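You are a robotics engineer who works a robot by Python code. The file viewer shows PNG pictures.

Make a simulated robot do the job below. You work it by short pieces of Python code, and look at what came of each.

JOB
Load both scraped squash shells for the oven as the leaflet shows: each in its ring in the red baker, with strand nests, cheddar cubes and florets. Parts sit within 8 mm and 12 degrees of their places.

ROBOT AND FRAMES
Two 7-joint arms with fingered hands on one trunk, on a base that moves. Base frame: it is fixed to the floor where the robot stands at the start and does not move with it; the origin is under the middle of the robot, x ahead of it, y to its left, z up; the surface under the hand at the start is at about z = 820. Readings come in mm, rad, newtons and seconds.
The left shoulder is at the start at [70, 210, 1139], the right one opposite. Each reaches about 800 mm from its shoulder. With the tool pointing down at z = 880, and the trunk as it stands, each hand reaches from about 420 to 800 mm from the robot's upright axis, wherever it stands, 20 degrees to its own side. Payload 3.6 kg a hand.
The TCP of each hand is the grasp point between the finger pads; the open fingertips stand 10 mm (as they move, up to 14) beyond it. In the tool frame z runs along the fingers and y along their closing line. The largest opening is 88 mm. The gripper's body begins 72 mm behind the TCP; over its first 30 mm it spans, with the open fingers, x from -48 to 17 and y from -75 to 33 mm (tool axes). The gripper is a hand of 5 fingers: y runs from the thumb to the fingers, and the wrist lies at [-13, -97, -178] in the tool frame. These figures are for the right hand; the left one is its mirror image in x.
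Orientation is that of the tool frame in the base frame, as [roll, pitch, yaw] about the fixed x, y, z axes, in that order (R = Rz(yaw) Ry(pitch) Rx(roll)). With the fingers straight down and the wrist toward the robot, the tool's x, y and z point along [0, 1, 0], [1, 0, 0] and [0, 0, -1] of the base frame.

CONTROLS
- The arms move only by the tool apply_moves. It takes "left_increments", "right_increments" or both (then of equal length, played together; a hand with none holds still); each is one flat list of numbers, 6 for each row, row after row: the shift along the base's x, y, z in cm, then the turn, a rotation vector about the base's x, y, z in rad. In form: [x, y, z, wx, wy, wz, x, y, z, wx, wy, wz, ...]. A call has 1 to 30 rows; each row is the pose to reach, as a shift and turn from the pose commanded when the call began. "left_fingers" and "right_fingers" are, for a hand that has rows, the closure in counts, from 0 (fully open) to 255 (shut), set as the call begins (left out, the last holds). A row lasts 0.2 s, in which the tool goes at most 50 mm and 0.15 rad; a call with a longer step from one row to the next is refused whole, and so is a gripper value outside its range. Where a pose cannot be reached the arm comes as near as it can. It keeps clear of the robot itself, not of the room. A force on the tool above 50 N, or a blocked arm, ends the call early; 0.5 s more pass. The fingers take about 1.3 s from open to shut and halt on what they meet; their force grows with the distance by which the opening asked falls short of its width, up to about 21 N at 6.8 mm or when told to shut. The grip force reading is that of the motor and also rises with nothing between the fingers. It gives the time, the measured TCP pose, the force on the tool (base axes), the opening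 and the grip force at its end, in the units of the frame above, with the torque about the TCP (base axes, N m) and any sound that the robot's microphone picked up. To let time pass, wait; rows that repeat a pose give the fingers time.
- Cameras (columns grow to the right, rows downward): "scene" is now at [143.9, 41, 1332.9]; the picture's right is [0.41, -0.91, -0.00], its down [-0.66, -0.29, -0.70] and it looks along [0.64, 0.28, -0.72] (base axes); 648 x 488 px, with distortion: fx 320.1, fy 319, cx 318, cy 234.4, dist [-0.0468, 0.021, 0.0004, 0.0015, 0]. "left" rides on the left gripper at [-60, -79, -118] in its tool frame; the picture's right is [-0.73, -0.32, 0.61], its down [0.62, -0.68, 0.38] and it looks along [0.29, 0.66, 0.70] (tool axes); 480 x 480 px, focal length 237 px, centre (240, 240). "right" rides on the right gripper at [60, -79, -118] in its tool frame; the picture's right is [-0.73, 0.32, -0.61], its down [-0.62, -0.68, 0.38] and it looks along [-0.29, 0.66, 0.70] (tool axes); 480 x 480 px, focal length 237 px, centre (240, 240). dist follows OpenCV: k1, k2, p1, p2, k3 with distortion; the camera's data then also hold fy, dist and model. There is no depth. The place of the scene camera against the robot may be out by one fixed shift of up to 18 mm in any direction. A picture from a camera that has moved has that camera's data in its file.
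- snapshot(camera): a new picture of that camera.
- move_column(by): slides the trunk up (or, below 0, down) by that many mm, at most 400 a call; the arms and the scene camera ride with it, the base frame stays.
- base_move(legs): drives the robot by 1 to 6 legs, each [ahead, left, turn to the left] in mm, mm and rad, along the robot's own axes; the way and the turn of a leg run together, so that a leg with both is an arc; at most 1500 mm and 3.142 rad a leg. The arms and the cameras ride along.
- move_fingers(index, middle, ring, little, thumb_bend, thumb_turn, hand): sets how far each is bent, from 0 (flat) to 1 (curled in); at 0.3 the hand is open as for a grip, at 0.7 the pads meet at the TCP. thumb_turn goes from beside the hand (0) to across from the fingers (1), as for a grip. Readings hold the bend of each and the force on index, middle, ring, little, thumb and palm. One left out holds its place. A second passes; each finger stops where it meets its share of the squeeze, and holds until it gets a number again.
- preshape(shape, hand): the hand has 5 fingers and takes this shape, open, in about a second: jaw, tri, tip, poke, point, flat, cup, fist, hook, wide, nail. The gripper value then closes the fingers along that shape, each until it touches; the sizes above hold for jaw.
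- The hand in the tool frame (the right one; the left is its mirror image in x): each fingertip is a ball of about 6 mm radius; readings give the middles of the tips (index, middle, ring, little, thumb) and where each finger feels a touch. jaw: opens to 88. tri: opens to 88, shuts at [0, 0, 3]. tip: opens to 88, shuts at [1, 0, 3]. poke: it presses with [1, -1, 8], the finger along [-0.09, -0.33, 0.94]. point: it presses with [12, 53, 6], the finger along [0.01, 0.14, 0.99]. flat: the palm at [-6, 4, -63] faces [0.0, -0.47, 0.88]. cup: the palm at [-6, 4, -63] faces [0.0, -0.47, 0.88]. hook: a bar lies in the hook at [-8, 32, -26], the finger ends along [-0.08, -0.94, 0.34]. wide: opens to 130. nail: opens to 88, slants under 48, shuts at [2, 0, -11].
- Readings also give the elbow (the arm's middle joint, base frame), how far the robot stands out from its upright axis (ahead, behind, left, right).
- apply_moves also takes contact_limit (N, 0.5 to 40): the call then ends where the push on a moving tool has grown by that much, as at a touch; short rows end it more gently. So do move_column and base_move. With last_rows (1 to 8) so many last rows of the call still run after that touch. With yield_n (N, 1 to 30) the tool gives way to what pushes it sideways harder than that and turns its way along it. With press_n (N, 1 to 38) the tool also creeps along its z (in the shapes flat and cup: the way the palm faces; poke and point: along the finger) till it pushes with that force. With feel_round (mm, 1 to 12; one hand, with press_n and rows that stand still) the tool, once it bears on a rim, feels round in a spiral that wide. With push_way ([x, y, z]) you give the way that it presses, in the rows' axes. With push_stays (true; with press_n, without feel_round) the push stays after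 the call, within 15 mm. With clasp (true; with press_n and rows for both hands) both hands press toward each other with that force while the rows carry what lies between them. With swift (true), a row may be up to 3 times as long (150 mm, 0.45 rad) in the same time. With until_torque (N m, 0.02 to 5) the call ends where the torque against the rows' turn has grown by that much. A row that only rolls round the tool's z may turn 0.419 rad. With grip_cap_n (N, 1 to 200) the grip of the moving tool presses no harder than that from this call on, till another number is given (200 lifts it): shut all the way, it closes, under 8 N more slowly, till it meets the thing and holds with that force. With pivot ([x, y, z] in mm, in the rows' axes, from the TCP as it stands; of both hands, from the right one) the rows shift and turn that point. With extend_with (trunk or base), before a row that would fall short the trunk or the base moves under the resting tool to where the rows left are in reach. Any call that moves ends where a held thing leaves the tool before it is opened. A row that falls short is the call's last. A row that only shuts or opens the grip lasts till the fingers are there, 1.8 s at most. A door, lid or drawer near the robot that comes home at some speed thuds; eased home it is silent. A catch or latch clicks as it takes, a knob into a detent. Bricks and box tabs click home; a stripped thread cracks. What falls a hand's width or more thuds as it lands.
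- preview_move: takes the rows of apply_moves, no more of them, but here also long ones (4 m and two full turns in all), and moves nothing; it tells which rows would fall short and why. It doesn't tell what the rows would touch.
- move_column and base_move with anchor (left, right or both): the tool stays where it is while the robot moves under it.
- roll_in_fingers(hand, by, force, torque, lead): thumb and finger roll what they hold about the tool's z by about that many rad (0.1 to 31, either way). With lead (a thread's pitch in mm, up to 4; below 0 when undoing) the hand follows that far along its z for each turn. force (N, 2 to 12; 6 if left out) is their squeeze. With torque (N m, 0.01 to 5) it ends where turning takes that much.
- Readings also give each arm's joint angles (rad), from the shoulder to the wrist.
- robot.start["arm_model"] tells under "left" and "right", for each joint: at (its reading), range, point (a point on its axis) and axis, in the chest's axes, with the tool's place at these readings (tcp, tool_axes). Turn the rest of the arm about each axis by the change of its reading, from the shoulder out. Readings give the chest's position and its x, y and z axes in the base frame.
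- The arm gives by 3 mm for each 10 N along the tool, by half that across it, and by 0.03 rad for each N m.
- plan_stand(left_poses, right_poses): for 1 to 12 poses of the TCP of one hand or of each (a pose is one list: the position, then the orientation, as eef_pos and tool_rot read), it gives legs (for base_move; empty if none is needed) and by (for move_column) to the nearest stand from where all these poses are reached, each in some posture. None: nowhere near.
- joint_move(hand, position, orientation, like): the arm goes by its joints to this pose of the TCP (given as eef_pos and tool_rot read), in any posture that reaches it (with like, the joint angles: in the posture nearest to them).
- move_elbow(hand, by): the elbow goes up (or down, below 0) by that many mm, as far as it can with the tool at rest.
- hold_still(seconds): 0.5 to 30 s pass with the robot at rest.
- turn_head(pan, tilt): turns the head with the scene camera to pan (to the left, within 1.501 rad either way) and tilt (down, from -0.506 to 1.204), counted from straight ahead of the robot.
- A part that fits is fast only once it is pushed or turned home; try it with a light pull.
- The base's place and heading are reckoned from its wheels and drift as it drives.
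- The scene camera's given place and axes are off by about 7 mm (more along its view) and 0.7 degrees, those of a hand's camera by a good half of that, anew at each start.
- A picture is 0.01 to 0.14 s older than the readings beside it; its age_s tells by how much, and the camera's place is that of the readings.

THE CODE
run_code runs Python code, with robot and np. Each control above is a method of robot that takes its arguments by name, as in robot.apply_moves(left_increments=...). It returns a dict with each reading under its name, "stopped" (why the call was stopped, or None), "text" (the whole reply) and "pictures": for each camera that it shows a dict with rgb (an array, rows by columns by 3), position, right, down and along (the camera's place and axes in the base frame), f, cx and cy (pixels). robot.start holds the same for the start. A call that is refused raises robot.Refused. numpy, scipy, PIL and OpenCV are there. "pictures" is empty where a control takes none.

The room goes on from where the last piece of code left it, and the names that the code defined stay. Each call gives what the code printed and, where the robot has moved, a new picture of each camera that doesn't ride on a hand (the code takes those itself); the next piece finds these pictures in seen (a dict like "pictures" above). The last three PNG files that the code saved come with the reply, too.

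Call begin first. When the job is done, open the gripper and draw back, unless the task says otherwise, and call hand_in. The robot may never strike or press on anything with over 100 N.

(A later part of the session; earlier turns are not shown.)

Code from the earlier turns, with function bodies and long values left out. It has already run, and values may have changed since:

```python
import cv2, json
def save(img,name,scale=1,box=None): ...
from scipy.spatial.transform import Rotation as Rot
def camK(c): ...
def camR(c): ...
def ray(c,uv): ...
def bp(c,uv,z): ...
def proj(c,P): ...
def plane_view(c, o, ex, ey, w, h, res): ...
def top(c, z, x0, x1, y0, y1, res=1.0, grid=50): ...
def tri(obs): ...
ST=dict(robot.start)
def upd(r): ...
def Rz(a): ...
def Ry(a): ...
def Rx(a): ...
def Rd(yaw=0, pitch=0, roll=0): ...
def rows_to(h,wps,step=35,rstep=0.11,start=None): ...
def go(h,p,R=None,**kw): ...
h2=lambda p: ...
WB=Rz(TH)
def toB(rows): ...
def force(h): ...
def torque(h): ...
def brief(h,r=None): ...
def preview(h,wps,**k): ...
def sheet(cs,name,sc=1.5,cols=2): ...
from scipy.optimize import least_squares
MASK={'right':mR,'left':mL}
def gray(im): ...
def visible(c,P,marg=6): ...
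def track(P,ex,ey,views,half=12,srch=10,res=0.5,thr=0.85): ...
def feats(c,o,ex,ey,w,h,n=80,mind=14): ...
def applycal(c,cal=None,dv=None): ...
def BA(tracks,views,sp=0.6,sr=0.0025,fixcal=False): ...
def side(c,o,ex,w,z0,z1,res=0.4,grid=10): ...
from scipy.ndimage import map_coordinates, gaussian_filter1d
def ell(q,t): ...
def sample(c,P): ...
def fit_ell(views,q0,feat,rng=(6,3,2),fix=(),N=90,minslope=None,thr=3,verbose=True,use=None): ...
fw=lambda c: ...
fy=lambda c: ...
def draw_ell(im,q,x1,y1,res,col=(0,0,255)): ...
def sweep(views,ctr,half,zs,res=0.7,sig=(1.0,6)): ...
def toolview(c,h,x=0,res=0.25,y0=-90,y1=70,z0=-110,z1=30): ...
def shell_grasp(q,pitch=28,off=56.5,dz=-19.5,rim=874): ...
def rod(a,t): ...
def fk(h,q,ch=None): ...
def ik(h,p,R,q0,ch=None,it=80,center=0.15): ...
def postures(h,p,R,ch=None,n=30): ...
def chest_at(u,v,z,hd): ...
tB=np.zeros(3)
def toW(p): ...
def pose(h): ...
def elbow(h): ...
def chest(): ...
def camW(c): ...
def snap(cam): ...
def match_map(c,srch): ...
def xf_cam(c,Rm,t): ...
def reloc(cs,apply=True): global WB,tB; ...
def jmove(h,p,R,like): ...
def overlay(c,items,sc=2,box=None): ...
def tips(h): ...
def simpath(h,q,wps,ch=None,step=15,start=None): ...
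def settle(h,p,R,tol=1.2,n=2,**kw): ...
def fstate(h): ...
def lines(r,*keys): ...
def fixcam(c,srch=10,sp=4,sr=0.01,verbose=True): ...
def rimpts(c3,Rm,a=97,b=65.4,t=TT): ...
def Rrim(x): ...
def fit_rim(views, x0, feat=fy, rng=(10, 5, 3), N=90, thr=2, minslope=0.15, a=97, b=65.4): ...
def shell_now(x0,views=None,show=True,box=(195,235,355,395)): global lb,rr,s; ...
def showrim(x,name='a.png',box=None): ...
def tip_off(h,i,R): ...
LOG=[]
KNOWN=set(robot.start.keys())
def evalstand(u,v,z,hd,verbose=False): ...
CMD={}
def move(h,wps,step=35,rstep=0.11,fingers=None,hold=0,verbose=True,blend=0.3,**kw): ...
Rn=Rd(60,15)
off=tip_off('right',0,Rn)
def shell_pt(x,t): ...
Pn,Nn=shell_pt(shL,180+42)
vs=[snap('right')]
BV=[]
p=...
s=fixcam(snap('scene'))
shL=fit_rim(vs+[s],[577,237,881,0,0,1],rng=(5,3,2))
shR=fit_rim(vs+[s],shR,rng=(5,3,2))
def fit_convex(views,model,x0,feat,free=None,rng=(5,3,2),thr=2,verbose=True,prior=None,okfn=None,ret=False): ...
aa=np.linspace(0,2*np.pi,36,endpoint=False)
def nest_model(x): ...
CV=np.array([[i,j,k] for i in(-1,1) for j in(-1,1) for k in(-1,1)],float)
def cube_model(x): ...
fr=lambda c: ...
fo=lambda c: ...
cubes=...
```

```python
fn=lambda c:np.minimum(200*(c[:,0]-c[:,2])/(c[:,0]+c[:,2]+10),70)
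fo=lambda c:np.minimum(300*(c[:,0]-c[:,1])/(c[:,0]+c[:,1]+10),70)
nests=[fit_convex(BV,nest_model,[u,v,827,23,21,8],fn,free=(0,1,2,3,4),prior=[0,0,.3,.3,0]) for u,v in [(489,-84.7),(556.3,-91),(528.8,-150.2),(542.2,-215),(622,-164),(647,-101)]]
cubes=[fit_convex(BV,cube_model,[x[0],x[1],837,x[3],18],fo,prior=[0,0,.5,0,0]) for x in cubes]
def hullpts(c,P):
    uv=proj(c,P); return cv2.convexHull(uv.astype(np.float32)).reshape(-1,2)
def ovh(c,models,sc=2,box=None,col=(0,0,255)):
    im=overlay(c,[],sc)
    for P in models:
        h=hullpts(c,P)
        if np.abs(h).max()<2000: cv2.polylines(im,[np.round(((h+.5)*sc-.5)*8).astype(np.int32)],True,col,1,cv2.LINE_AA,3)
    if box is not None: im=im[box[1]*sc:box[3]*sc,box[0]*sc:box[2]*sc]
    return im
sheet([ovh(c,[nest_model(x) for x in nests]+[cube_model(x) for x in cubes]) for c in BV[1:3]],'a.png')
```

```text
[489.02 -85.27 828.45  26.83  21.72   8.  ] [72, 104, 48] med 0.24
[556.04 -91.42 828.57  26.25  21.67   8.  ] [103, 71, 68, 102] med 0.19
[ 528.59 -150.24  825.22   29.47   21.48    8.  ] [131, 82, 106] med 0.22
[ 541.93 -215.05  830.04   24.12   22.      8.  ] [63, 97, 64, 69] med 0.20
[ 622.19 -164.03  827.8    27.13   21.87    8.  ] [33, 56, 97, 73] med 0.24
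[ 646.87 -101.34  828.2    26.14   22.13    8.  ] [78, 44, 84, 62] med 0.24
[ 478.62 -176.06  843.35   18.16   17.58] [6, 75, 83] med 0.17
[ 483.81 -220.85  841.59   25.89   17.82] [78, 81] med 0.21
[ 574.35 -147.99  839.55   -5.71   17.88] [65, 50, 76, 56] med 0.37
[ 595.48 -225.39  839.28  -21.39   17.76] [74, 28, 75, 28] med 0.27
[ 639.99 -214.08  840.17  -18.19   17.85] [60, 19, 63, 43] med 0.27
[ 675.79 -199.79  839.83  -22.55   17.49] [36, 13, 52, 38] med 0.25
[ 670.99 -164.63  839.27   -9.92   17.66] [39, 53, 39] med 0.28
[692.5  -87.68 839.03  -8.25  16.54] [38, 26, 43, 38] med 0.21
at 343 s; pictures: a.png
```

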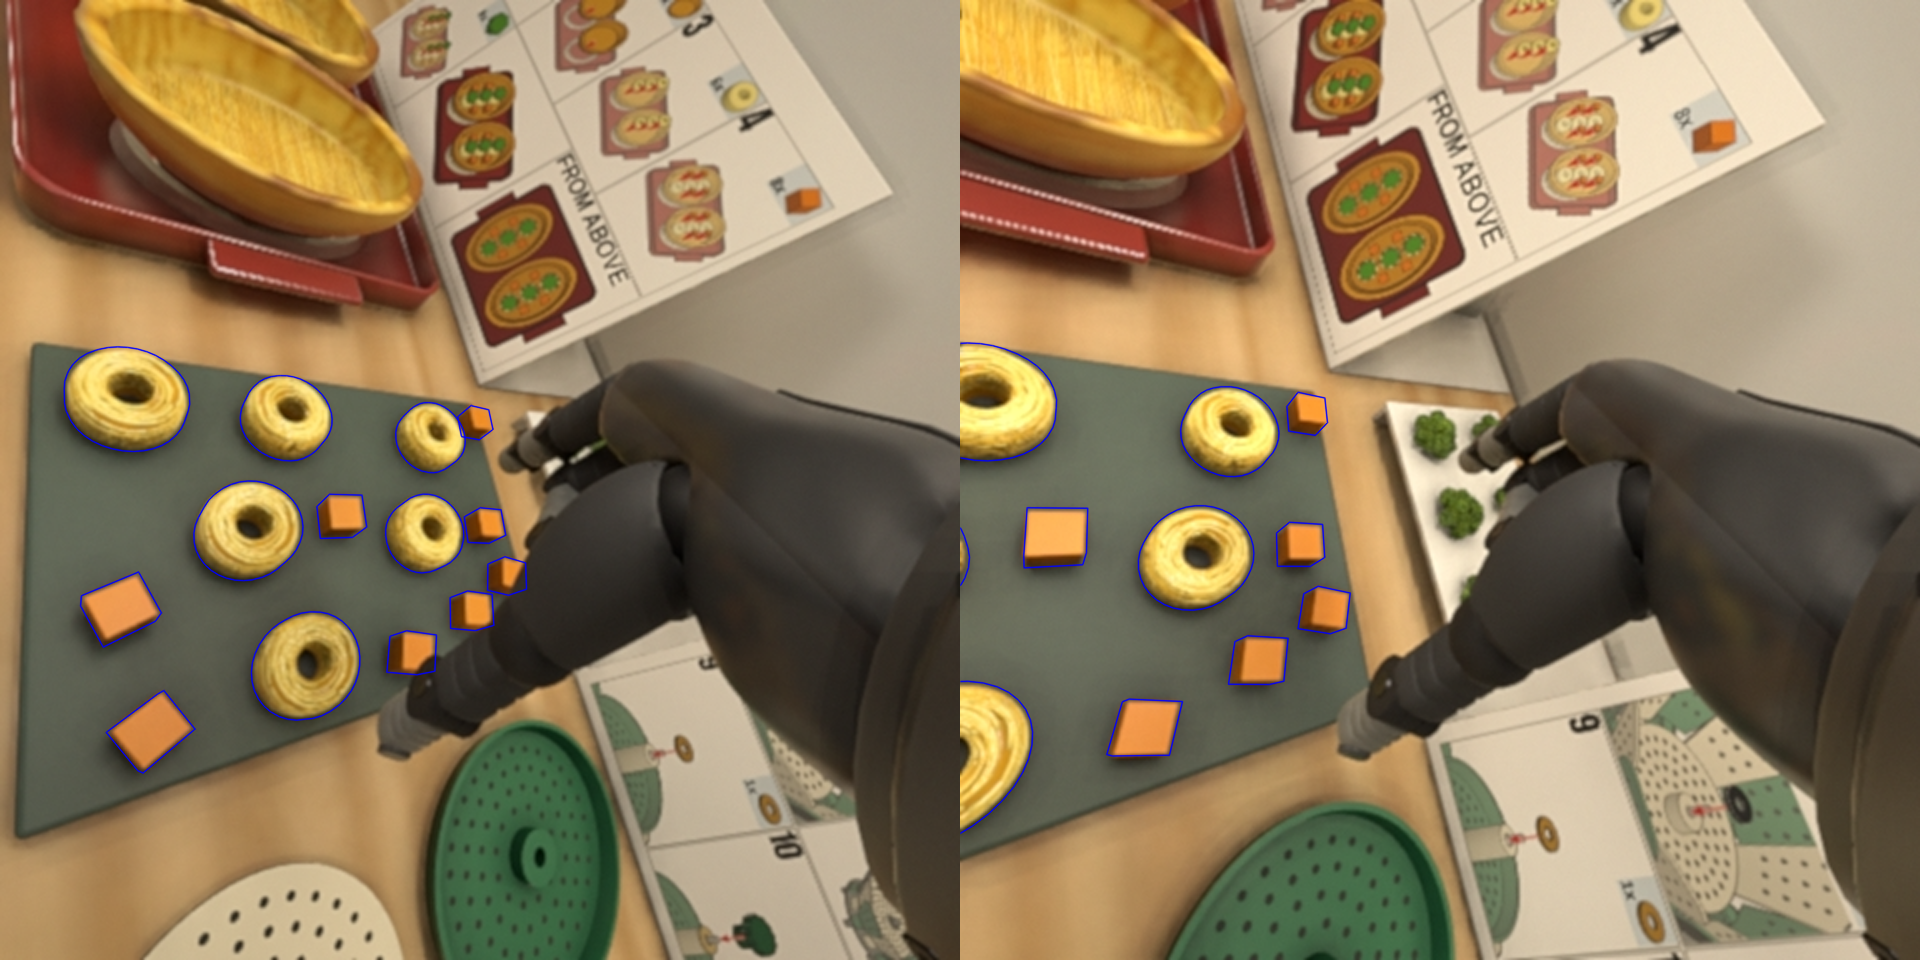

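```python
upd(robot.preshape(shape='tri',hand='right'))
def touch(p,R,z_hi,z_lo):
    go('right',[p[0],p[1],z_hi],R,step=20,hold=1,verbose=False)
    r=go('right',[p[0],p[1],z_lo],R,step=1,hold=2,contact_limit=2); lines(r,'right_touch','right_mean'); t=tips('right'); print(t[[0,1,4],2])
    pp,_=pose('right'); go('right',pp+[0,0,12],R,step=6,verbose=False)
go('right',[602,-105,900],Rd(70),fingers=190,step=25,hold=2)
touch((602,-105),Rd(70),848,830)
go('right',[602,-105,930],Rd(80),step=25)
go('right',[578,96,930],Rd(88),step=30); print(ST['right_joint angles'])
touch((578,96),Rd(88),875,855)
go('right',[578,96,925],None,step=25); go('right',[578,238,925],Rd(88),step=30); print(ST['right_joint angles'])
touch((578,238),Rd(88),875,855)
go('right',[578,238,940],None,step=25)
```

```text
right pos [ 601.  -103.4  900.5] yaw 69.9 z [-0. -0. -1.] F [-1.  -0.2 -0.3] w 22.1 gf 0.0 stopped None
right pos [ 601.8 -106.1  840.8] yaw 69.9 z [-0. -0. -1.] F [ 0.4 -0.4  0.5] w 23.6 gf 0.0 stopped stopped in row 12 (right hand): the force on the tool changed by as much as was asked; the commanded pose now lies on the row's line, as far along as the tool got
  !! stopped in row 12 (right hand): the force on the tool changed by as much as was asked; the commanded pose now lies on the row's line, as far along as the tool got
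[]
[837.81 837.83 838.88]
right pos [ 602.1 -104.6  930.1] yaw 80.0 z [ 0.  0. -1.] F [-0.6  0.   1. ] w 23.2 gf 0.0 stopped None
right pos [577.6  96.8 930. ] yaw 87.7 z [-0.  0. -1.] F [-0.1  0.8 -0.4] w 23.2 gf 0.0 stopped None
[1.524, 0.595, -1.681, 1.368, 2.084, -1.0, -0.962]
right pos [578.3  97.  864.9] yaw 87.7 z [-0.  0. -1.] F [-0.6  0.5  0.1] w 23.8 gf 0.0 stopped stopped in row 13 (right hand): the force on the tool changed by as much as was asked; the commanded pose now lies on the row's line, as far along as the tool got
  !! stopped in row 13 (right hand): the force on the tool changed by as much as was asked; the commanded pose now lies on the row's line, as far along as the tool got
[]
[862.03 862.   862.89]
right pos [578.6  96.5 926.7] yaw 88.2 z [ 0.01  0.   -1.  ] F [-0.4 -0.  -0.4] w 23.6 gf 0.0 stopped None
right pos [579.2 237.4 923.7] yaw 88.2 z [ 0.  0. -1.] F [-0.1  0.2  0.5] w 23.6 gf 0.1 stopped None
[1.517, 0.241, -1.681, 1.189, 2.011, -0.925, -0.782]
right pos [578.  238.1 863.9] yaw 88.2 z [ 0.  0. -1.] F [ 0.3 -0.5 -0.2] w 24.1 gf 0.0 stopped stopped in row 13 (right hand): the force on the tool changed by as much as was asked; the commanded pose now lies on the row's line, as far along as the tool got
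  !! stopped in row 13 (right hand): the force on the tool changed by as much as was asked; the commanded pose now lies on the row's line, as far along as the tool got
[]
[861.05 861.04 861.75]
right pos [576.9 238.  941.6] yaw 87.8 z [-0. -0. -1.] F [-0.  -0.1 -0.2] w 24.1 gf 0.0 stopped None
at 368 s; pictures: scene
```

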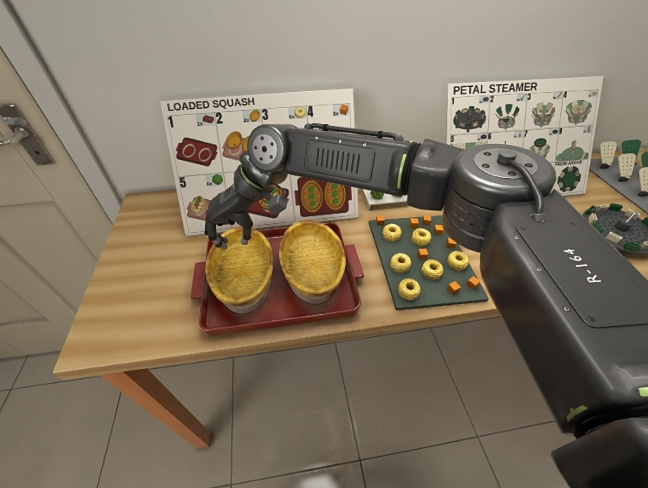

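```python
vs=[]
for p,R in [([610,200,1010],Rd(30)),([560,160,1000],Rd(55)),([600,60,1000],Rd(60))]:
    go('right',p,R,hold=2,fingers=0,verbose=False); vs.append(fixcam(snap('right'),sp=1,sr=0.002))
vs.append(snap('left')); s=fixcam(snap('scene'))
shL=fit_rim(vs+[s],[579,238,881,0,0,0],rng=(5,3,2)); shR=fit_rim(vs+[s],shR,rng=(5,3,2))
ZB=830.0
def fingermask(c):
    # dark, unsaturated pixels connected to the hand
    im=np.asarray(c['rgb']).astype(float); mx=im.max(2); mn=im.min(2)
    base=cv2.dilate(MASK['right'],np.ones((9,9),np.uint8))
    poly=np.zeros((480,480),np.uint8); cv2.fillPoly(poly,[np.array([[200,230],[300,180],[400,300],[290,380],[180,390]])],1)
    m=(((mx-mn)/(mx+1)<0.42)&(im[...,0]>=im[...,1]-2)&((base>0)|(poly>0))).astype(np.uint8)
    return cv2.dilate(cv2.morphologyEx(m,cv2.MORPH_OPEN,np.ones((3,3),np.uint8)),np.ones((3,3),np.uint8))
n=nests[1]; Rg=Rd(80)
go('right',[n[0],n[1],940],Rg,fingers=97,step=30,verbose=False)
go('right',[n[0],n[1],885],Rg,step=20,hold=2)
c=snap('right'); c['mask']=fingermask(c)
x=fit_convex([c],nest_model,[n[0],n[1],829.3,25,21.5,8],fn,free=(0,1))
sheet([ovh(c,[nest_model(x)]),overlay({**c,'rgb':c['rgb']*(1-c['mask'][...,None])},[])],'a.png')
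```

```text
fixcam right 39 [-0.58  0.82 -0.48] [-0.02  0.    0.11]
fixcam right 15 [ 1.23  0.92 -0.43] [0.   0.03 0.03]
fixcam right 35 [ 0.81  0.65 -0.1 ] [ 0.01  0.02 -0.02]
fixcam scene 72 [ 1.25 -0.9   0.04] [-0.17 -0.12 -0.15]
rim [580.48 238.78 881.74  -0.41   0.12   0.65] [71, 64, 46, 36, 58] med 0.48
rim [578.75  95.62 882.08  -0.54   0.31   0.61] [25, 65, 90, 36, 59] med 0.49
right pos [556.9 -92.2 883.4] yaw 80.1 z [-0. -0. -1.] F [-0.2 -0.3  0.6] w 54.9 gf 0.1 stopped None
[557.34 -92.53 829.3   25.    21.5    8.  ] [67] med 0.32
at 377 s; pictures: scene, a.png
```

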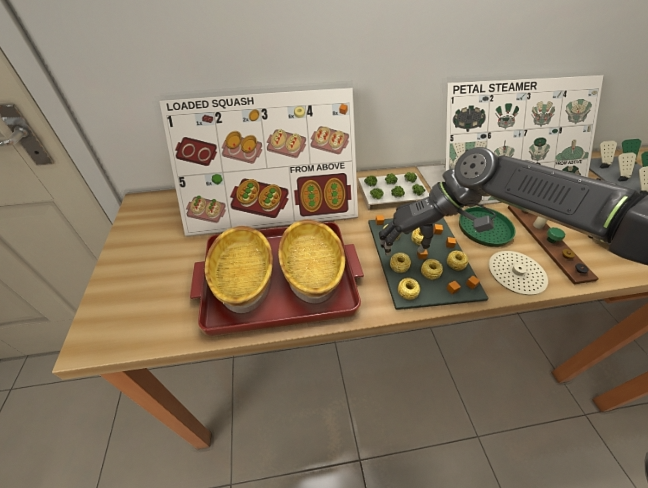

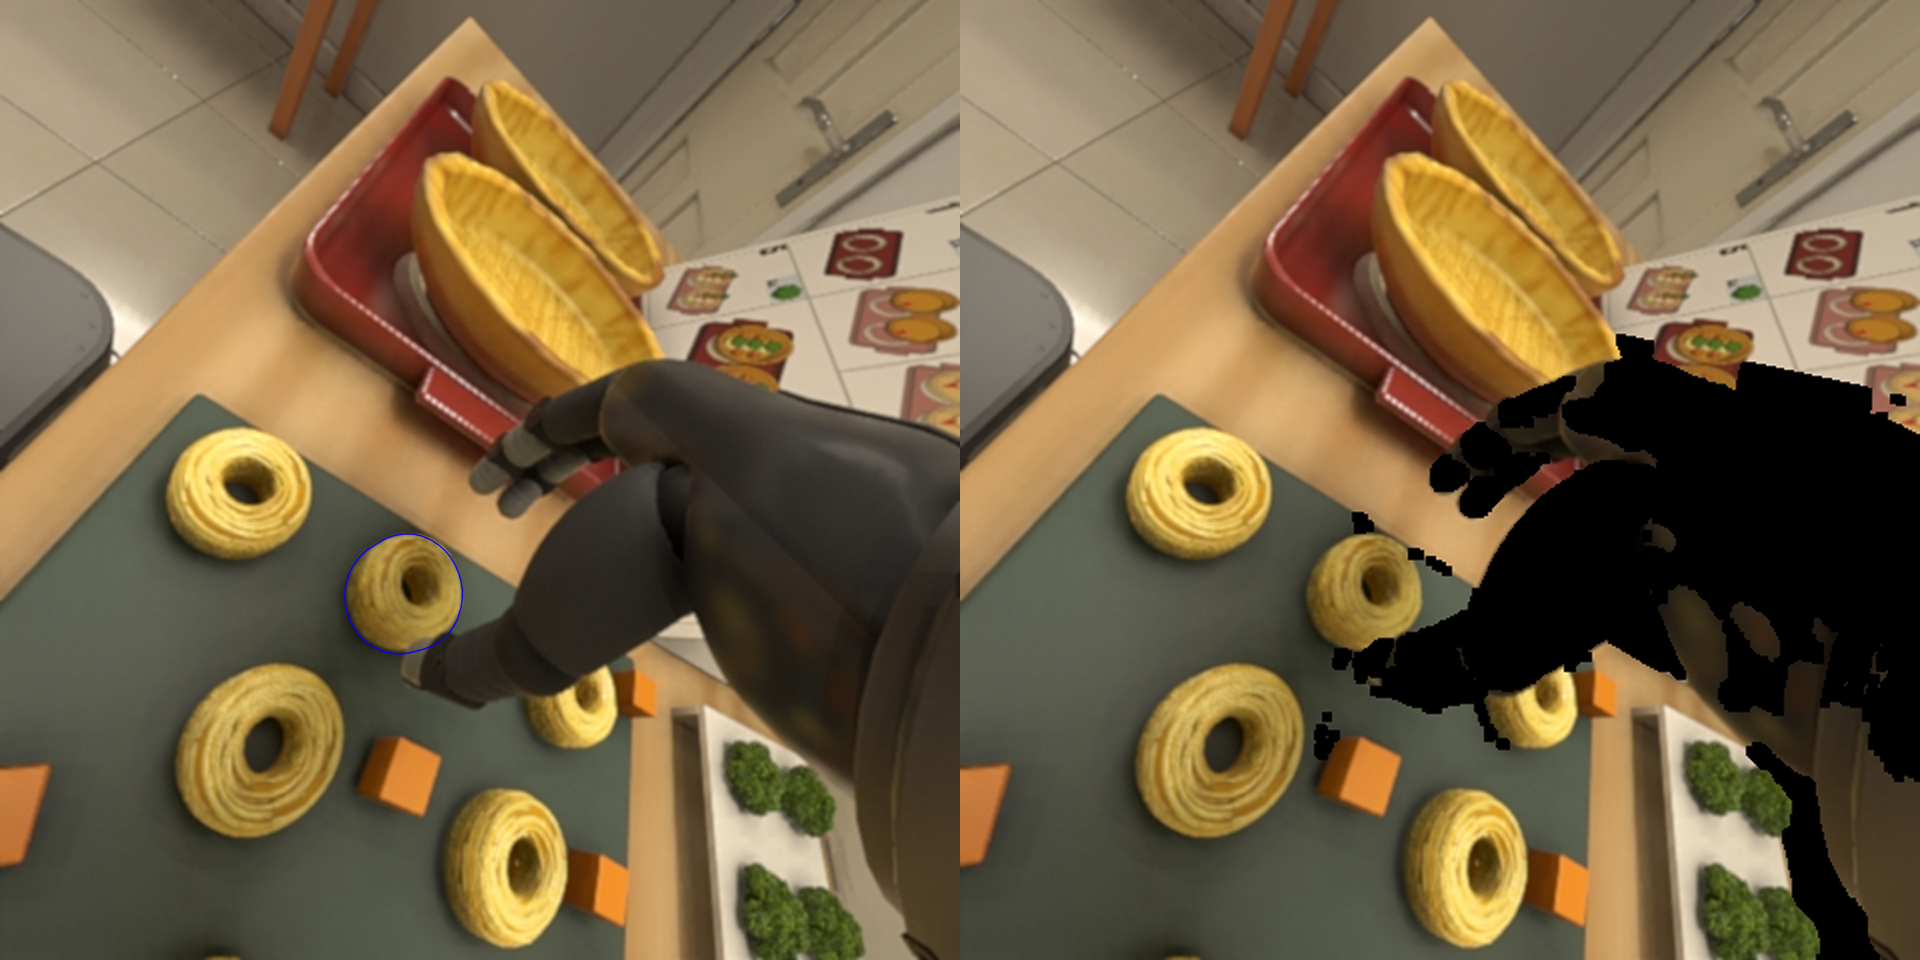

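```python
go('right',[560,-60,930],Rd(85),step=25,verbose=False)
def ease(sh,amount):
    Rn=Rd(88)
    go('right',[sh[0]-60,sh[1],930],Rn,fingers=225,step=30,hold=1,verbose=False); off=tip_off('right',0,Rn)
    t=np.array([sh[0]-73,sh[1]+2,873.])
    go('right',t-off,Rn,step=10,hold=1,verbose=False,contact_limit=3)
    for i in range(12):
        t[0]-=1; go('right',t-off,Rn,verbose=False,blend=0); f=ST['right_finger forces']; print(tips('right')[0],f)
        if max(f)>0.35: break
    else: return
    t[0]-=amount; go('right',t-off,Rn,step=1,hold=1,verbose=False,blend=0); print(tips('right')[0],ST['right_finger forces'])
    move('right',[(t-off+[8,0,0],Rn),(t-off+[8,0,55],Rn)],step=10,verbose=False)
ease(shL,2.5)
go('right',[560,160,1000],Rd(55),fingers=0,hold=2); vs=[fixcam(snap('right'),sp=1,sr=0.002),snap('left'),fixcam(snap('scene'))]
go('right',[600,60,1000],Rd(60),hold=2); vs+=[fixcam(snap('right'),sp=1,sr=0.002)]
shL=fit_rim(vs,[578,238,881,0,0,0],rng=(5,3,2)); shR=fit_rim(vs,shR,rng=(5,3,2))
```

```text
[505.96 241.43 872.54] [0.1, 0.1, 0.1, 0.1, 0.0, 0.1]
[505.63 241.29 872.34] [0.0, 0.1, 0.1, 0.0, 0.5, 0.0]
[501.36 240.29 873.34] [0.2, 0.0, 0.0, 0.0, 0.7, 0.0]
right pos [ 560.8  160.1 1000.9] yaw 55.0 z [-0.  0. -1.] F [-0.1 -0.2 -1.2] w 82.5 gf 0.1 stopped None
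fixcam right 14 [ 0.98  1.04 -0.45] [0.07 0.03 0.02]
fixcam scene 58 [ 1.5  -1.08 -0.2 ] [-0.17 -0.13 -0.13]
right pos [ 599.2   61.  1000.3] yaw 59.9 z [ 0.  0. -1.] F [ 0.6  0.5 -0.4] w 82.5 gf 0.1 stopped None
fixcam right 34 [ 0.44  1.35 -0.08] [0.03 0.06 0.03]
rim [578.61 238.79 881.39  -0.26   0.05   1.29] [66, 38, 58, 49] med 0.47
rim [578.73  95.63 882.    -0.4    0.14   0.45] [64, 33, 54, 90] med 0.46
at 391 s; pictures: scene
```

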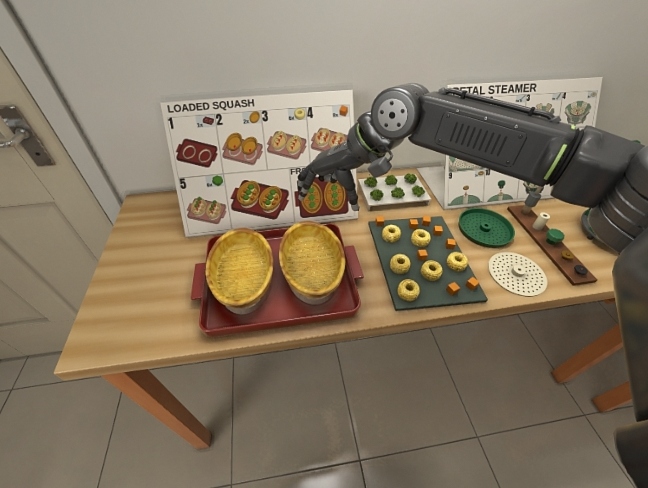

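```python
CL=np.array([577.6,238.5]);CR=np.array([577.6,95.8]); DZ=23.7
NM=[829.6,25,21.5,8]
def hsnap():
    c=snap('right'); c['mask']=fingermask(c); return c
def zoomc(c,P,models=(),half=70,sc=4):
    u=np.clip(proj(c,P)[0].astype(int),half,480-half); return ovh(c,models,sc,(u[0]-half,u[1]-half,u[0]+half,u[1]+half))
def nest_pick(n,yaw,fopen=97,fclose=146):
    Rg=Rd(yaw); p,_=pose('right')
    move('right',[([p[0],p[1],max(p[2],925)],None),([n[0],n[1],925],Rg),([n[0],n[1],885],Rg)],fingers=fopen,step=30,hold=2,verbose=False)
    c=hsnap(); x=fit_convex([c],nest_model,[n[0],n[1]]+NM,fn,free=(0,1)); ims=[zoomc(c,[x[0],x[1],842],[nest_model(x)])]
    assert np.linalg.norm(x[:2]-n[:2])<5,'nest moved'
    g=np.r_[(x[:2]+n[:2])/2,846.5]
    r=go('right',g,Rg,step=6,hold=1,contact_limit=3); assert not r['stopped']
    p0=pose('right')[0]
    r=go('right',None,None,fingers=fclose,hold=4,grip_cap_n=6,verbose=False); fstate('right'); lines(r,'right_touch')
    c=hsnap(); ims.append(zoomc(c,g))
    r=go('right',g+[0,0,30],Rg,step=6,hold=1,verbose=False); fstate('right'); print(ST['right_fingertips'][:2],ST['right_fingertips'][4])
    c=hsnap(); p,R=pose('right'); z0=NM[0]+p[2]-p0[2]
    x=fit_convex([c],nest_model,[p[0],p[1],z0]+NM[1:],fn,free=(0,1)); ims.append(zoomc(c,p,[nest_model(x)]))
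    off=R.T@(np.array([x[0],x[1],z0])-p); print('bottom centre in tool',off)
    sheet(ims,'a.png',cols=3); return off
off=nest_pick(nests[1],80)
```

```text
[554.61 -93.5  829.6   25.    21.5    8.  ] [68] med 0.27
right pos [555.4 -92.6 846.8] yaw 79.9 z [-0.  0. -1.] F [ 0.5 -0.8 -0.2] w 54.7 gf 0.0 stopped None
  w 37.4 gf 1.0 ff [0.3, 0.7, 0.1, 0.0, 1.0, 0.0] F [1.06 0.2  0.1 ] T [-0.03  0.04  0.  ]
['right_touch: [[5.9, 18.9, 3.4], [-5.2, 20.1, 2.8], -, -, [2.7, -19.7, 2.0]]']
  w 37.7 gf 0.1 ff [0.1, 0.5, 0.0, 0.1, 0.6, 0.0] F [ 0.43 -0.39 -0.6 ] T [0.01 0.03 0.01]
[[8.0, 23.6, 2.4], [-6.8, 24.1, 3.3]] [-0.4, -25.7, 2.1]
[553.37 -96.21 859.8   25.    21.5    8.  ] [18] med 0.16
bottom centre in tool [ 1.55 -1.82 17.2 ]
at 399 s; pictures: scene, a.png
```

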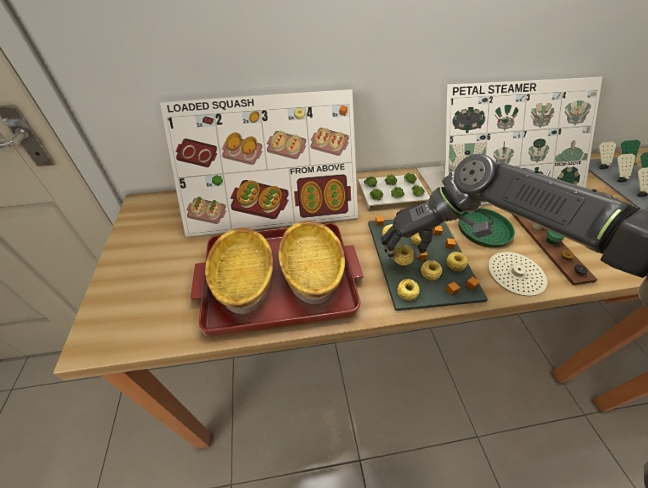

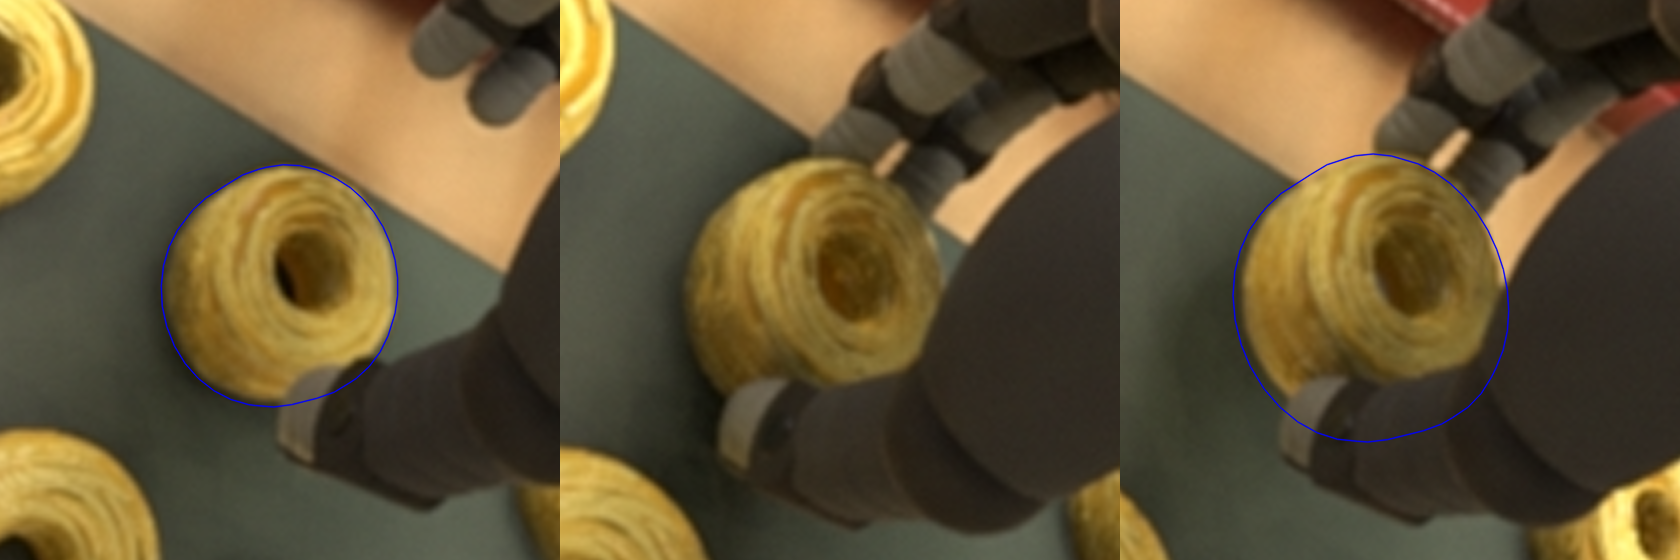

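```python
p,R=CMD['right']; go('right',p-[0,0,30],None,step=6,hold=1,verbose=False); p0=pose('right')[0]
r=go('right',None,None,fingers=159,hold=4,grip_cap_n=6,verbose=False); fstate('right'); lines(r,'right_touch')
r=go('right',p,None,step=6,hold=1,verbose=False); fstate('right'); print(ST['right_fingertips'][:2],ST['right_fingertips'][4])
c=hsnap(); p,R=pose('right'); z0=NM[0]+p[2]-p0[2]
x=fit_convex([c],nest_model,[p[0],p[1],z0]+NM[1:],fn,free=(0,1))
x2=np.r_[p[0],p[1],z0,24,20.5,9]
sheet([zoomc(c,p,[nest_model(x)]),zoomc(c,p,[nest_model(x2)])],'a.png')
```

```text
w 35.2 gf 5.3 ff [1.6, 1.6, 0.1, 0.0, 3.2, 0.0] F [0.41 0.02 0.4 ] T [-0.01  0.    0.01]
['right_touch: [[6.2, 18.9, 3.3], [-4.9, 19.8, 3.4], -, -, [1.0, -20.7, 1.8]]']
  w 35.2 gf 5.9 ff [2.9, 2.7, 0.0, 0.1, 5.4, 0.1] F [-0.06  0.22 -0.2 ] T [0.   0.01 0.  ]
[[7.2, 23.8, 4.0], [-7.4, 22.8, 2.5]] [-0.3, -24.1, 2.5]
[554.03 -95.42 858.8   25.    21.5    8.  ] [19] med 0.20
at 404 s; pictures: scene, a.png
```

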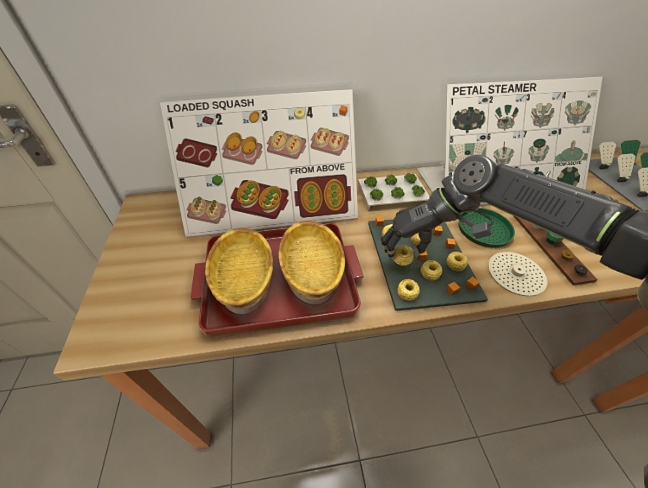

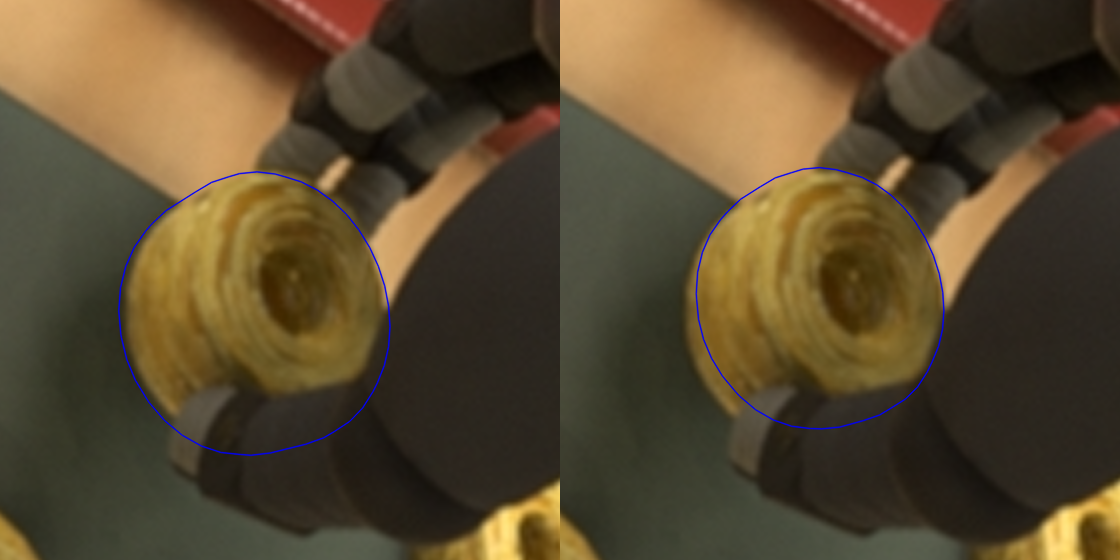

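```python
def precise(h,p,R,tol=1.3):
    pm,Rm=pose(h)
    if np.linalg.norm((pm-p)[:2])>tol: 
        CMD[h]=((CMD[h][0]+pm)/2,CMD[h][1]) if h in CMD else (pm,Rm)
        go(h,p,R,hold=1,verbose=False,blend=0.2)
def nest_place(t,off,yaw=88,fopen=112):
    Rg=Rd(yaw); p,_=pose('right'); g=np.r_[t,0]-np.r_[(Rg@off)[:2],0]; zt=846.5+DZ
    move('right',[([p[0],p[1],928],None),(g+[0,0,928],Rg)],step=30,verbose=False); fstate('right')
    go('right',g+[0,0,zt+14],Rg,step=12,hold=2); precise('right',g+[0,0,zt+14],Rg)
    c=hsnap(); ims=[zoomc(c,g+[0,0,zt])]
    r=go('right',g+[0,0,zt+4],Rg,step=4,hold=1,contact_limit=2.5,verbose=False); assert not r['stopped'],'early touch'
    r=go('right',g+[0,0,zt-1.5],Rg,step=1,hold=1,contact_limit=1.5); fstate('right')
    go('right',None,None,fingers=fopen,hold=3,verbose=False); c=hsnap(); ims.append(zoomc(c,g+[0,0,zt]))
    p,R=pose('right'); go('right',p+[0,0,30],None,step=6,verbose=False); go('right',p+[0,0,58],None,step=15,hold=2,verbose=False)
    c=hsnap(); ims.append(zoomc(c,np.r_[t,866],[nest_model([t[0],t[1],NM[0]+DZ,24,20.8,9])]))
    sheet(ims,'b.png',cols=3); return c
KNOWN|={'stopped in row %d (right hand)'%i for i in range(31)}
c=nest_place(CL+[45.6,0.3],np.array([0.8,-0.7,17]))
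```

```text
w 34.9 gf 5.9 ff [2.9, 2.7, 0.0, 0.0, 5.5, 0.1] F [-0.68 -0.89  0.2 ] T [ 0.02  0.03 -0.03]
right pos [623.9 239.2 883.9] yaw 88.1 z [-0.  0. -1.] F [-0.  -0.1 -0.3] w 34.3 gf 2.9 stopped None
right pos [625.8 241.3 872.5] yaw 88.0 z [-0. -0. -1.] F [-0.8 -1.2  1.2] w 33.7 gf 3.4 stopped stopped in row 5 (right hand): the force on the tool changed by as much as was asked; the commanded pose now lies on the row's line, as far along as the tool got
  w 33.7 gf 3.4 ff [2.2, 2.3, 0.1, 0.0, 3.5, 0.0] F [-0.84 -1.16  1.2 ] T [ 0.05 -0.04  0.  ]
at 417 s; pictures: scene, b.png
```

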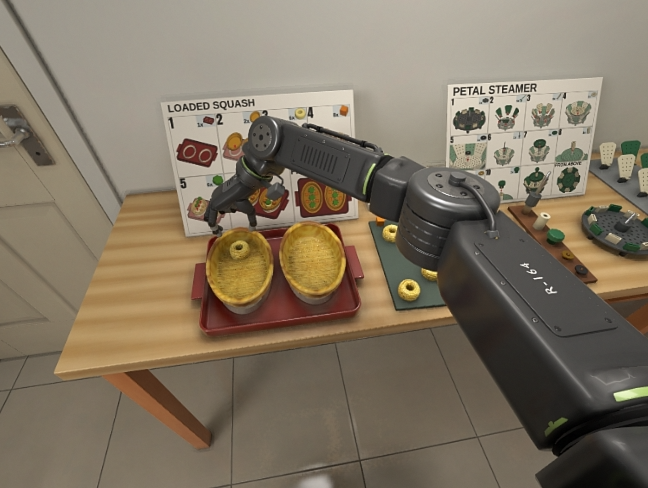

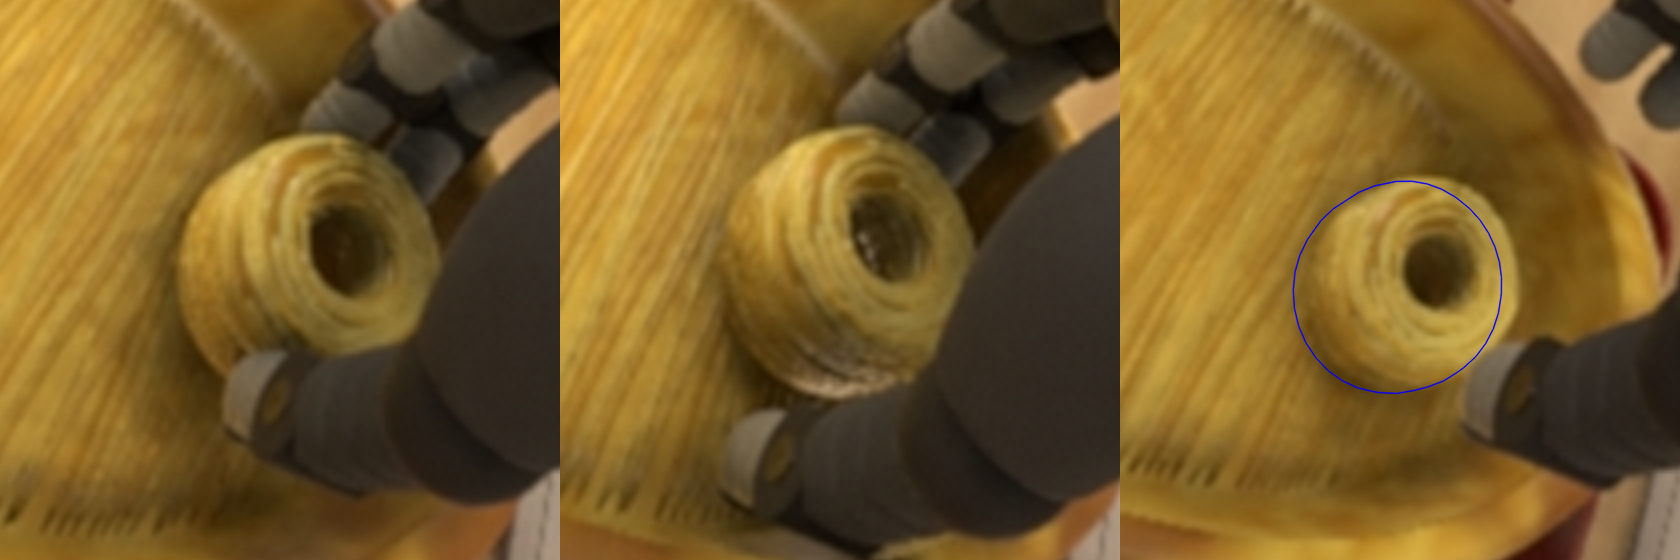

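```python
fdark=lambda c:-np.log(c[:,0]+c[:,1]+20)*60
def hole_model(x): return np.c_[x[0]+x[3]*np.cos(aa),x[1]+x[3]*np.sin(aa),x[2]+0*aa]
for n in nests[:]: print(n[:2],end=' '); fit_convex(BV,hole_model,[n[0],n[1],850,7.5],fdark,rng=(3,2,2),thr=2)
vs=[c]
for p,R in [([660,270,960],Rd(70)),([640,200,960],Rd(45))]:
    go('right',p,R,hold=2,verbose=False); vs.append(hsnap()); fixcam(vs[-1],sp=1,sr=0.002)
fit_convex(vs,hole_model,[625,240,874,7.5],fdark,rng=(4,2,2),thr=2)
sheet([top(c,876,560,700,170,310,0.25,grid=10) for c in vs],'a.png',cols=3)
```

```text
[489.02 -85.27] [488.67 -85.33 851.74   7.61] [17, 36] med 0.31
[556.04 -91.42] [556.4  -90.99 849.94   7.22] [36, 36, 26, 36] med 0.43
[ 528.59 -150.24] [ 527.63 -150.27  852.16    7.34] [32, 36, 35] med 0.32
[ 541.93 -215.05] [ 541.79 -214.91  852.16    7.19] [36, 28] med 0.26
[ 622.19 -164.03] [ 621.57 -164.26  851.05    6.99] [36, 36, 36] med 0.29
[ 646.87 -101.34] [ 646.04 -101.64  850.66    6.59] [36, 36, 36, 36] med 0.36
fixcam right 10 [ 0.32  1.26 -0.31] [-0.02  0.    0.06]
fixcam right 26 [-0.31  1.38 -1.65] [0.02 0.04 0.04]
[625.33 241.49 874.82   7.38] [36, 36, 36] med 0.36
at 421 s; pictures: scene, a.png
```

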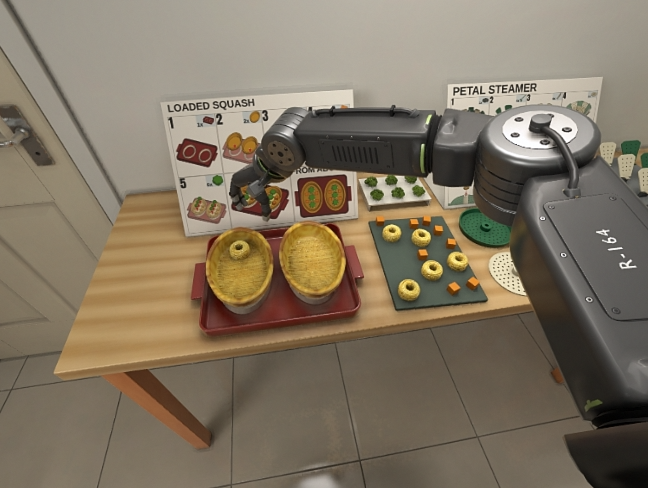

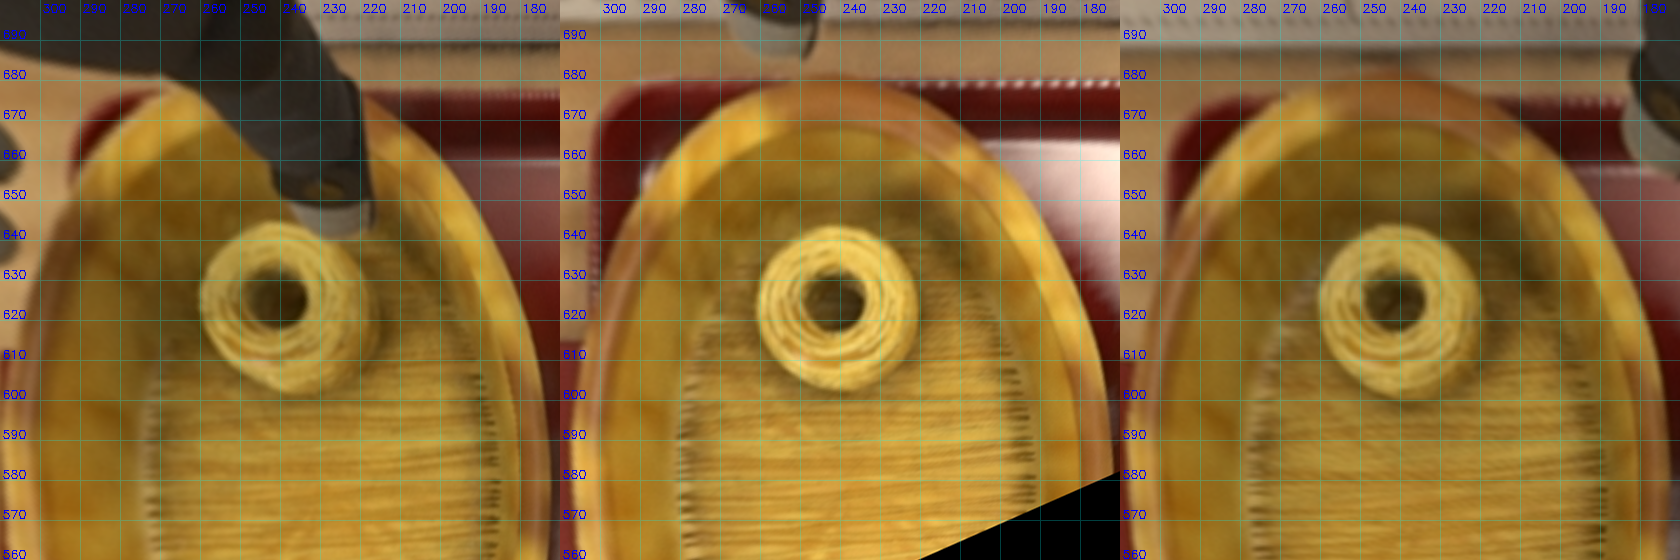

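```python
tB=tB-WB@np.array([0.5,1.1,0]); CMD.clear()
Rg=Rd(88); n1=np.array([625.3,241.5]); zt=846.5+DZ
def rep(t): print('   err',pose('right')[0]-t,'cmd',CMD.get('right',(t,))[0]-t,'F',force('right'),'chest z %.1f'%chest()[0][2])
go('right',np.r_[n1,930],Rg,fingers=108,step=20,hold=2,verbose=False); rep(np.r_[n1,930])
for z in (900,885,878,871):
    go('right',np.r_[n1,z],Rg,step=8,hold=2,verbose=False,contact_limit=3); rep(np.r_[n1,z])
go('right',None,None,fingers=159,hold=4,verbose=False); fstate('right'); print(ST['right_fingertips'][:2],ST['right_fingertips'][4])
t=np.r_[CL+[45.3,0.5],0]
for z in (874,874):
    go('right',t+[0,0,z],Rg,step=2,hold=2,verbose=False); rep(t+[0,0,z])
```

```text
err [ 0.42  1.81 -0.7 ] cmd [ 0.13  0.54 -0.21] F [-0.63 -0.08  0.5 ] chest z 1166.7
   err [ 1.68 -0.06 -0.  ] cmd [ 0.5  -0.02  0.  ] F [-0.45 -0.22  0.3 ] chest z 1166.7
   err [ 0.68 -0.48 -0.  ] cmd [ 0.21 -0.14  0.  ] F [-0.1   0.02  0.4 ] chest z 1166.7
   err [ 1.31  0.11 -1.1 ] cmd [ 0.39  0.03 -0.33] F [-1.31 -0.46  1.6 ] chest z 1166.7
   err [-0.46  0.45  1.4 ] cmd [-0.14  0.14  0.42] F [-1.15 -2.22  1.9 ] chest z 1168.9
  w 34.8 gf 4.4 ff [1.2, 2.7, 0.0, 0.1, 3.3, 0.0] F [-0.52 -1.63  0.4 ] T [ 0.02 -0.    0.03]
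[[9.1, 22.6, 3.4], [-6.8, 22.6, 2.7]] [-0.3, -24.7, 1.5]
   err [ 0.73  1.97 -0.4 ] cmd [ 0.22  0.59 -0.12] F [-0.62 -0.59 -0.2 ] chest z 1167.8
   err [ 0.29  0.22 -0.2 ] cmd [ 0.09  0.07 -0.06] F [-0.77  0.76 -0.2 ] chest z 1167.8
at 432 s; pictures: scene
```

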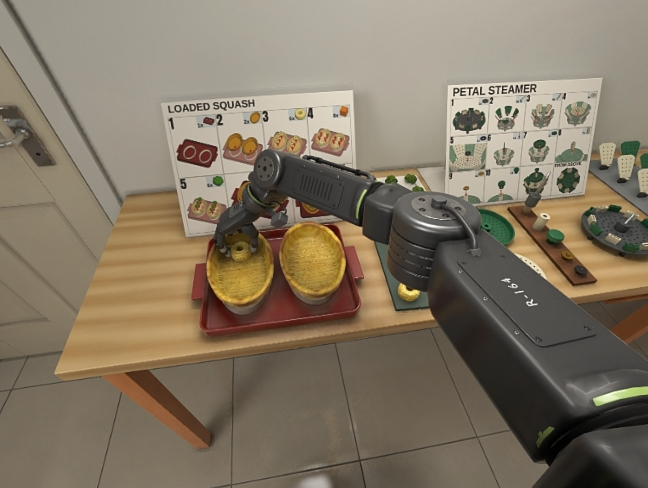

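```python
r=go('right',t+[0,0,869.5],Rg,step=1,hold=1,contact_limit=1.5,verbose=False); rep(t+[0,0,870]); print(r['stopped'])
go('right',None,None,fingers=128,hold=3,verbose=False); fstate('right')
p,R=pose('right'); go('right',p+[0,0,30],None,step=6,verbose=False); go('right',p+[0,0,58],None,step=15,hold=2,verbose=False)
def survey(poses,fingers=None):
    vs=[]
    for p,R in poses:
        go('right',p,R,hold=2,verbose=False,fingers=fingers); vs.append(hsnap()); fixcam(vs[-1],sp=1,sr=0.002,verbose=False)
    return vs
vs=survey([([640,250,970],Rd(70)),([610,190,1000],Rd(35)),([560,160,1000],Rd(55))])
fit_convex(vs,hole_model,[623,239,874,7.5],fdark,rng=(4,2,2),thr=2)
s=fixcam(snap('scene'))
shL=fit_rim(vs+[s,snap('left')],shL,rng=(5,3,2))
```

```text
err [0.19 0.75 0.3 ] cmd [0. 0. 0.] F [-0.31 -0.55 -0.1 ] chest z 1167.8
stopped in row 6 (right hand): the force on the tool changed by as much as was asked; the commanded pose now lies on the row's line, as far along as the tool got
  w 42.8 gf 0.0 ff [0.0, 0.6, 0.0, 0.0, 0.0, 0.1] F [-0.08  0.63  0.4 ] T [-0.03  0.01  0.01]
[620.06 238.94 878.26   7.27] [36, 36, 30] med 0.28
fixcam scene 58 [ 1.15 -1.98  0.24] [-0.18 -0.09 -0.14]
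rim [580.9  237.98 881.25   0.75  -0.24   3.68] [56, 70, 60, 59, 44] med 0.41
at 443 s; pictures: scene
```

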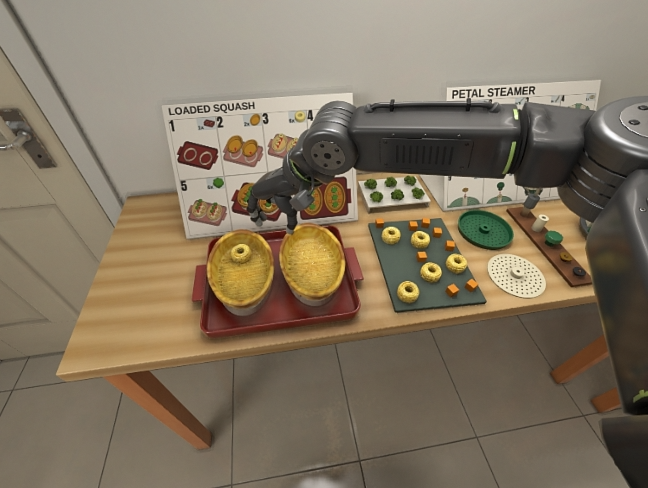

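```python
upd(robot.preshape(shape='tip',hand='right')); CMD.clear()
go('left',[560,470,1060],Rd(-70,5),step=25,hold=1)
def level_fit(vs,x,verbose=False):
    q=fit_ell(vs,[x[0],x[1],881.6,97,65.4,x[5]],fy,minslope=0.15,thr=2,fix=(2,3,4),rng=(4,2.5,2),verbose=verbose); return np.array([q[0],q[1],q[2],0,0,q[5]])
def watch(x):
    l=snap('left'); s=fixcam(snap('scene'),verbose=False); return level_fit([l,s],x)
Rn=Rd(105)
go('right',[540,235,940],Rn,fingers=228,step=25,hold=2); print(ST['right_joint angles'])
base=watch(shL); print(base,shL)
off=tip_off('right',0,Rn); d=np.array([-0.62,0.78,0])
t=np.r_[shL[:2]+(Rz(shL[5])@[-71,32,0])[:2],874]-d*14
go('right',t-off,Rn,step=10,hold=1,verbose=False,contact_limit=3); print(tips('right')[[0,4]])
for i in range(12):
    t+=d*1.3; go('right',t-off,Rn,verbose=False,blend=0); f=ST['right_finger forces']; x=watch(base)-base+shL; print(tips('right')[0],f,x[[0,1,5]])
    if x[5]<1.2 or x[1]>239.6: break
```

```text
left pos [ 557.5  472.8 1059.2] yaw -70.3 z [ 0.03 -0.08 -1.  ] F [0.7 0.3 0.7] w 7.1 gf 0.1 stopped None
right pos [538.1 233.9 940.4] yaw 104.8 z [-0.01 -0.   -1.  ] F [ 1.1  1.3 -0.1] w 8.4 gf 0.0 stopped None
[1.464, 0.262, -1.587, 1.262, 2.016, -1.096, -0.991]
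[581.69 238.65 881.6    0.     0.     2.87] [580.9  237.98 881.25   0.75  -0.24   3.68]
[[516.37 255.01 874.51]
 [522.39 233.12 875.89]]
[516.99 255.6  872.81] [0.0, 0.0, 0.1, 0.1, 0.1, 0.1] [581.32 237.98   2.61]
[515.26 256.14 873.01] [0.2, 0.0, 0.0, 0.0, 0.0, 0.0] [581.46 238.12   2.79]
[514.98 256.3  873.51] [0.7, 0.1, 0.0, 0.0, 0.0, 0.1] [581.1  238.08   2.32]
[512.35 256.92 875.11] [1.2, 0.1, 0.1, 0.1, 0.0, 0.0] [580.04 237.92   0.42]
at 454 s; pictures: scene
```

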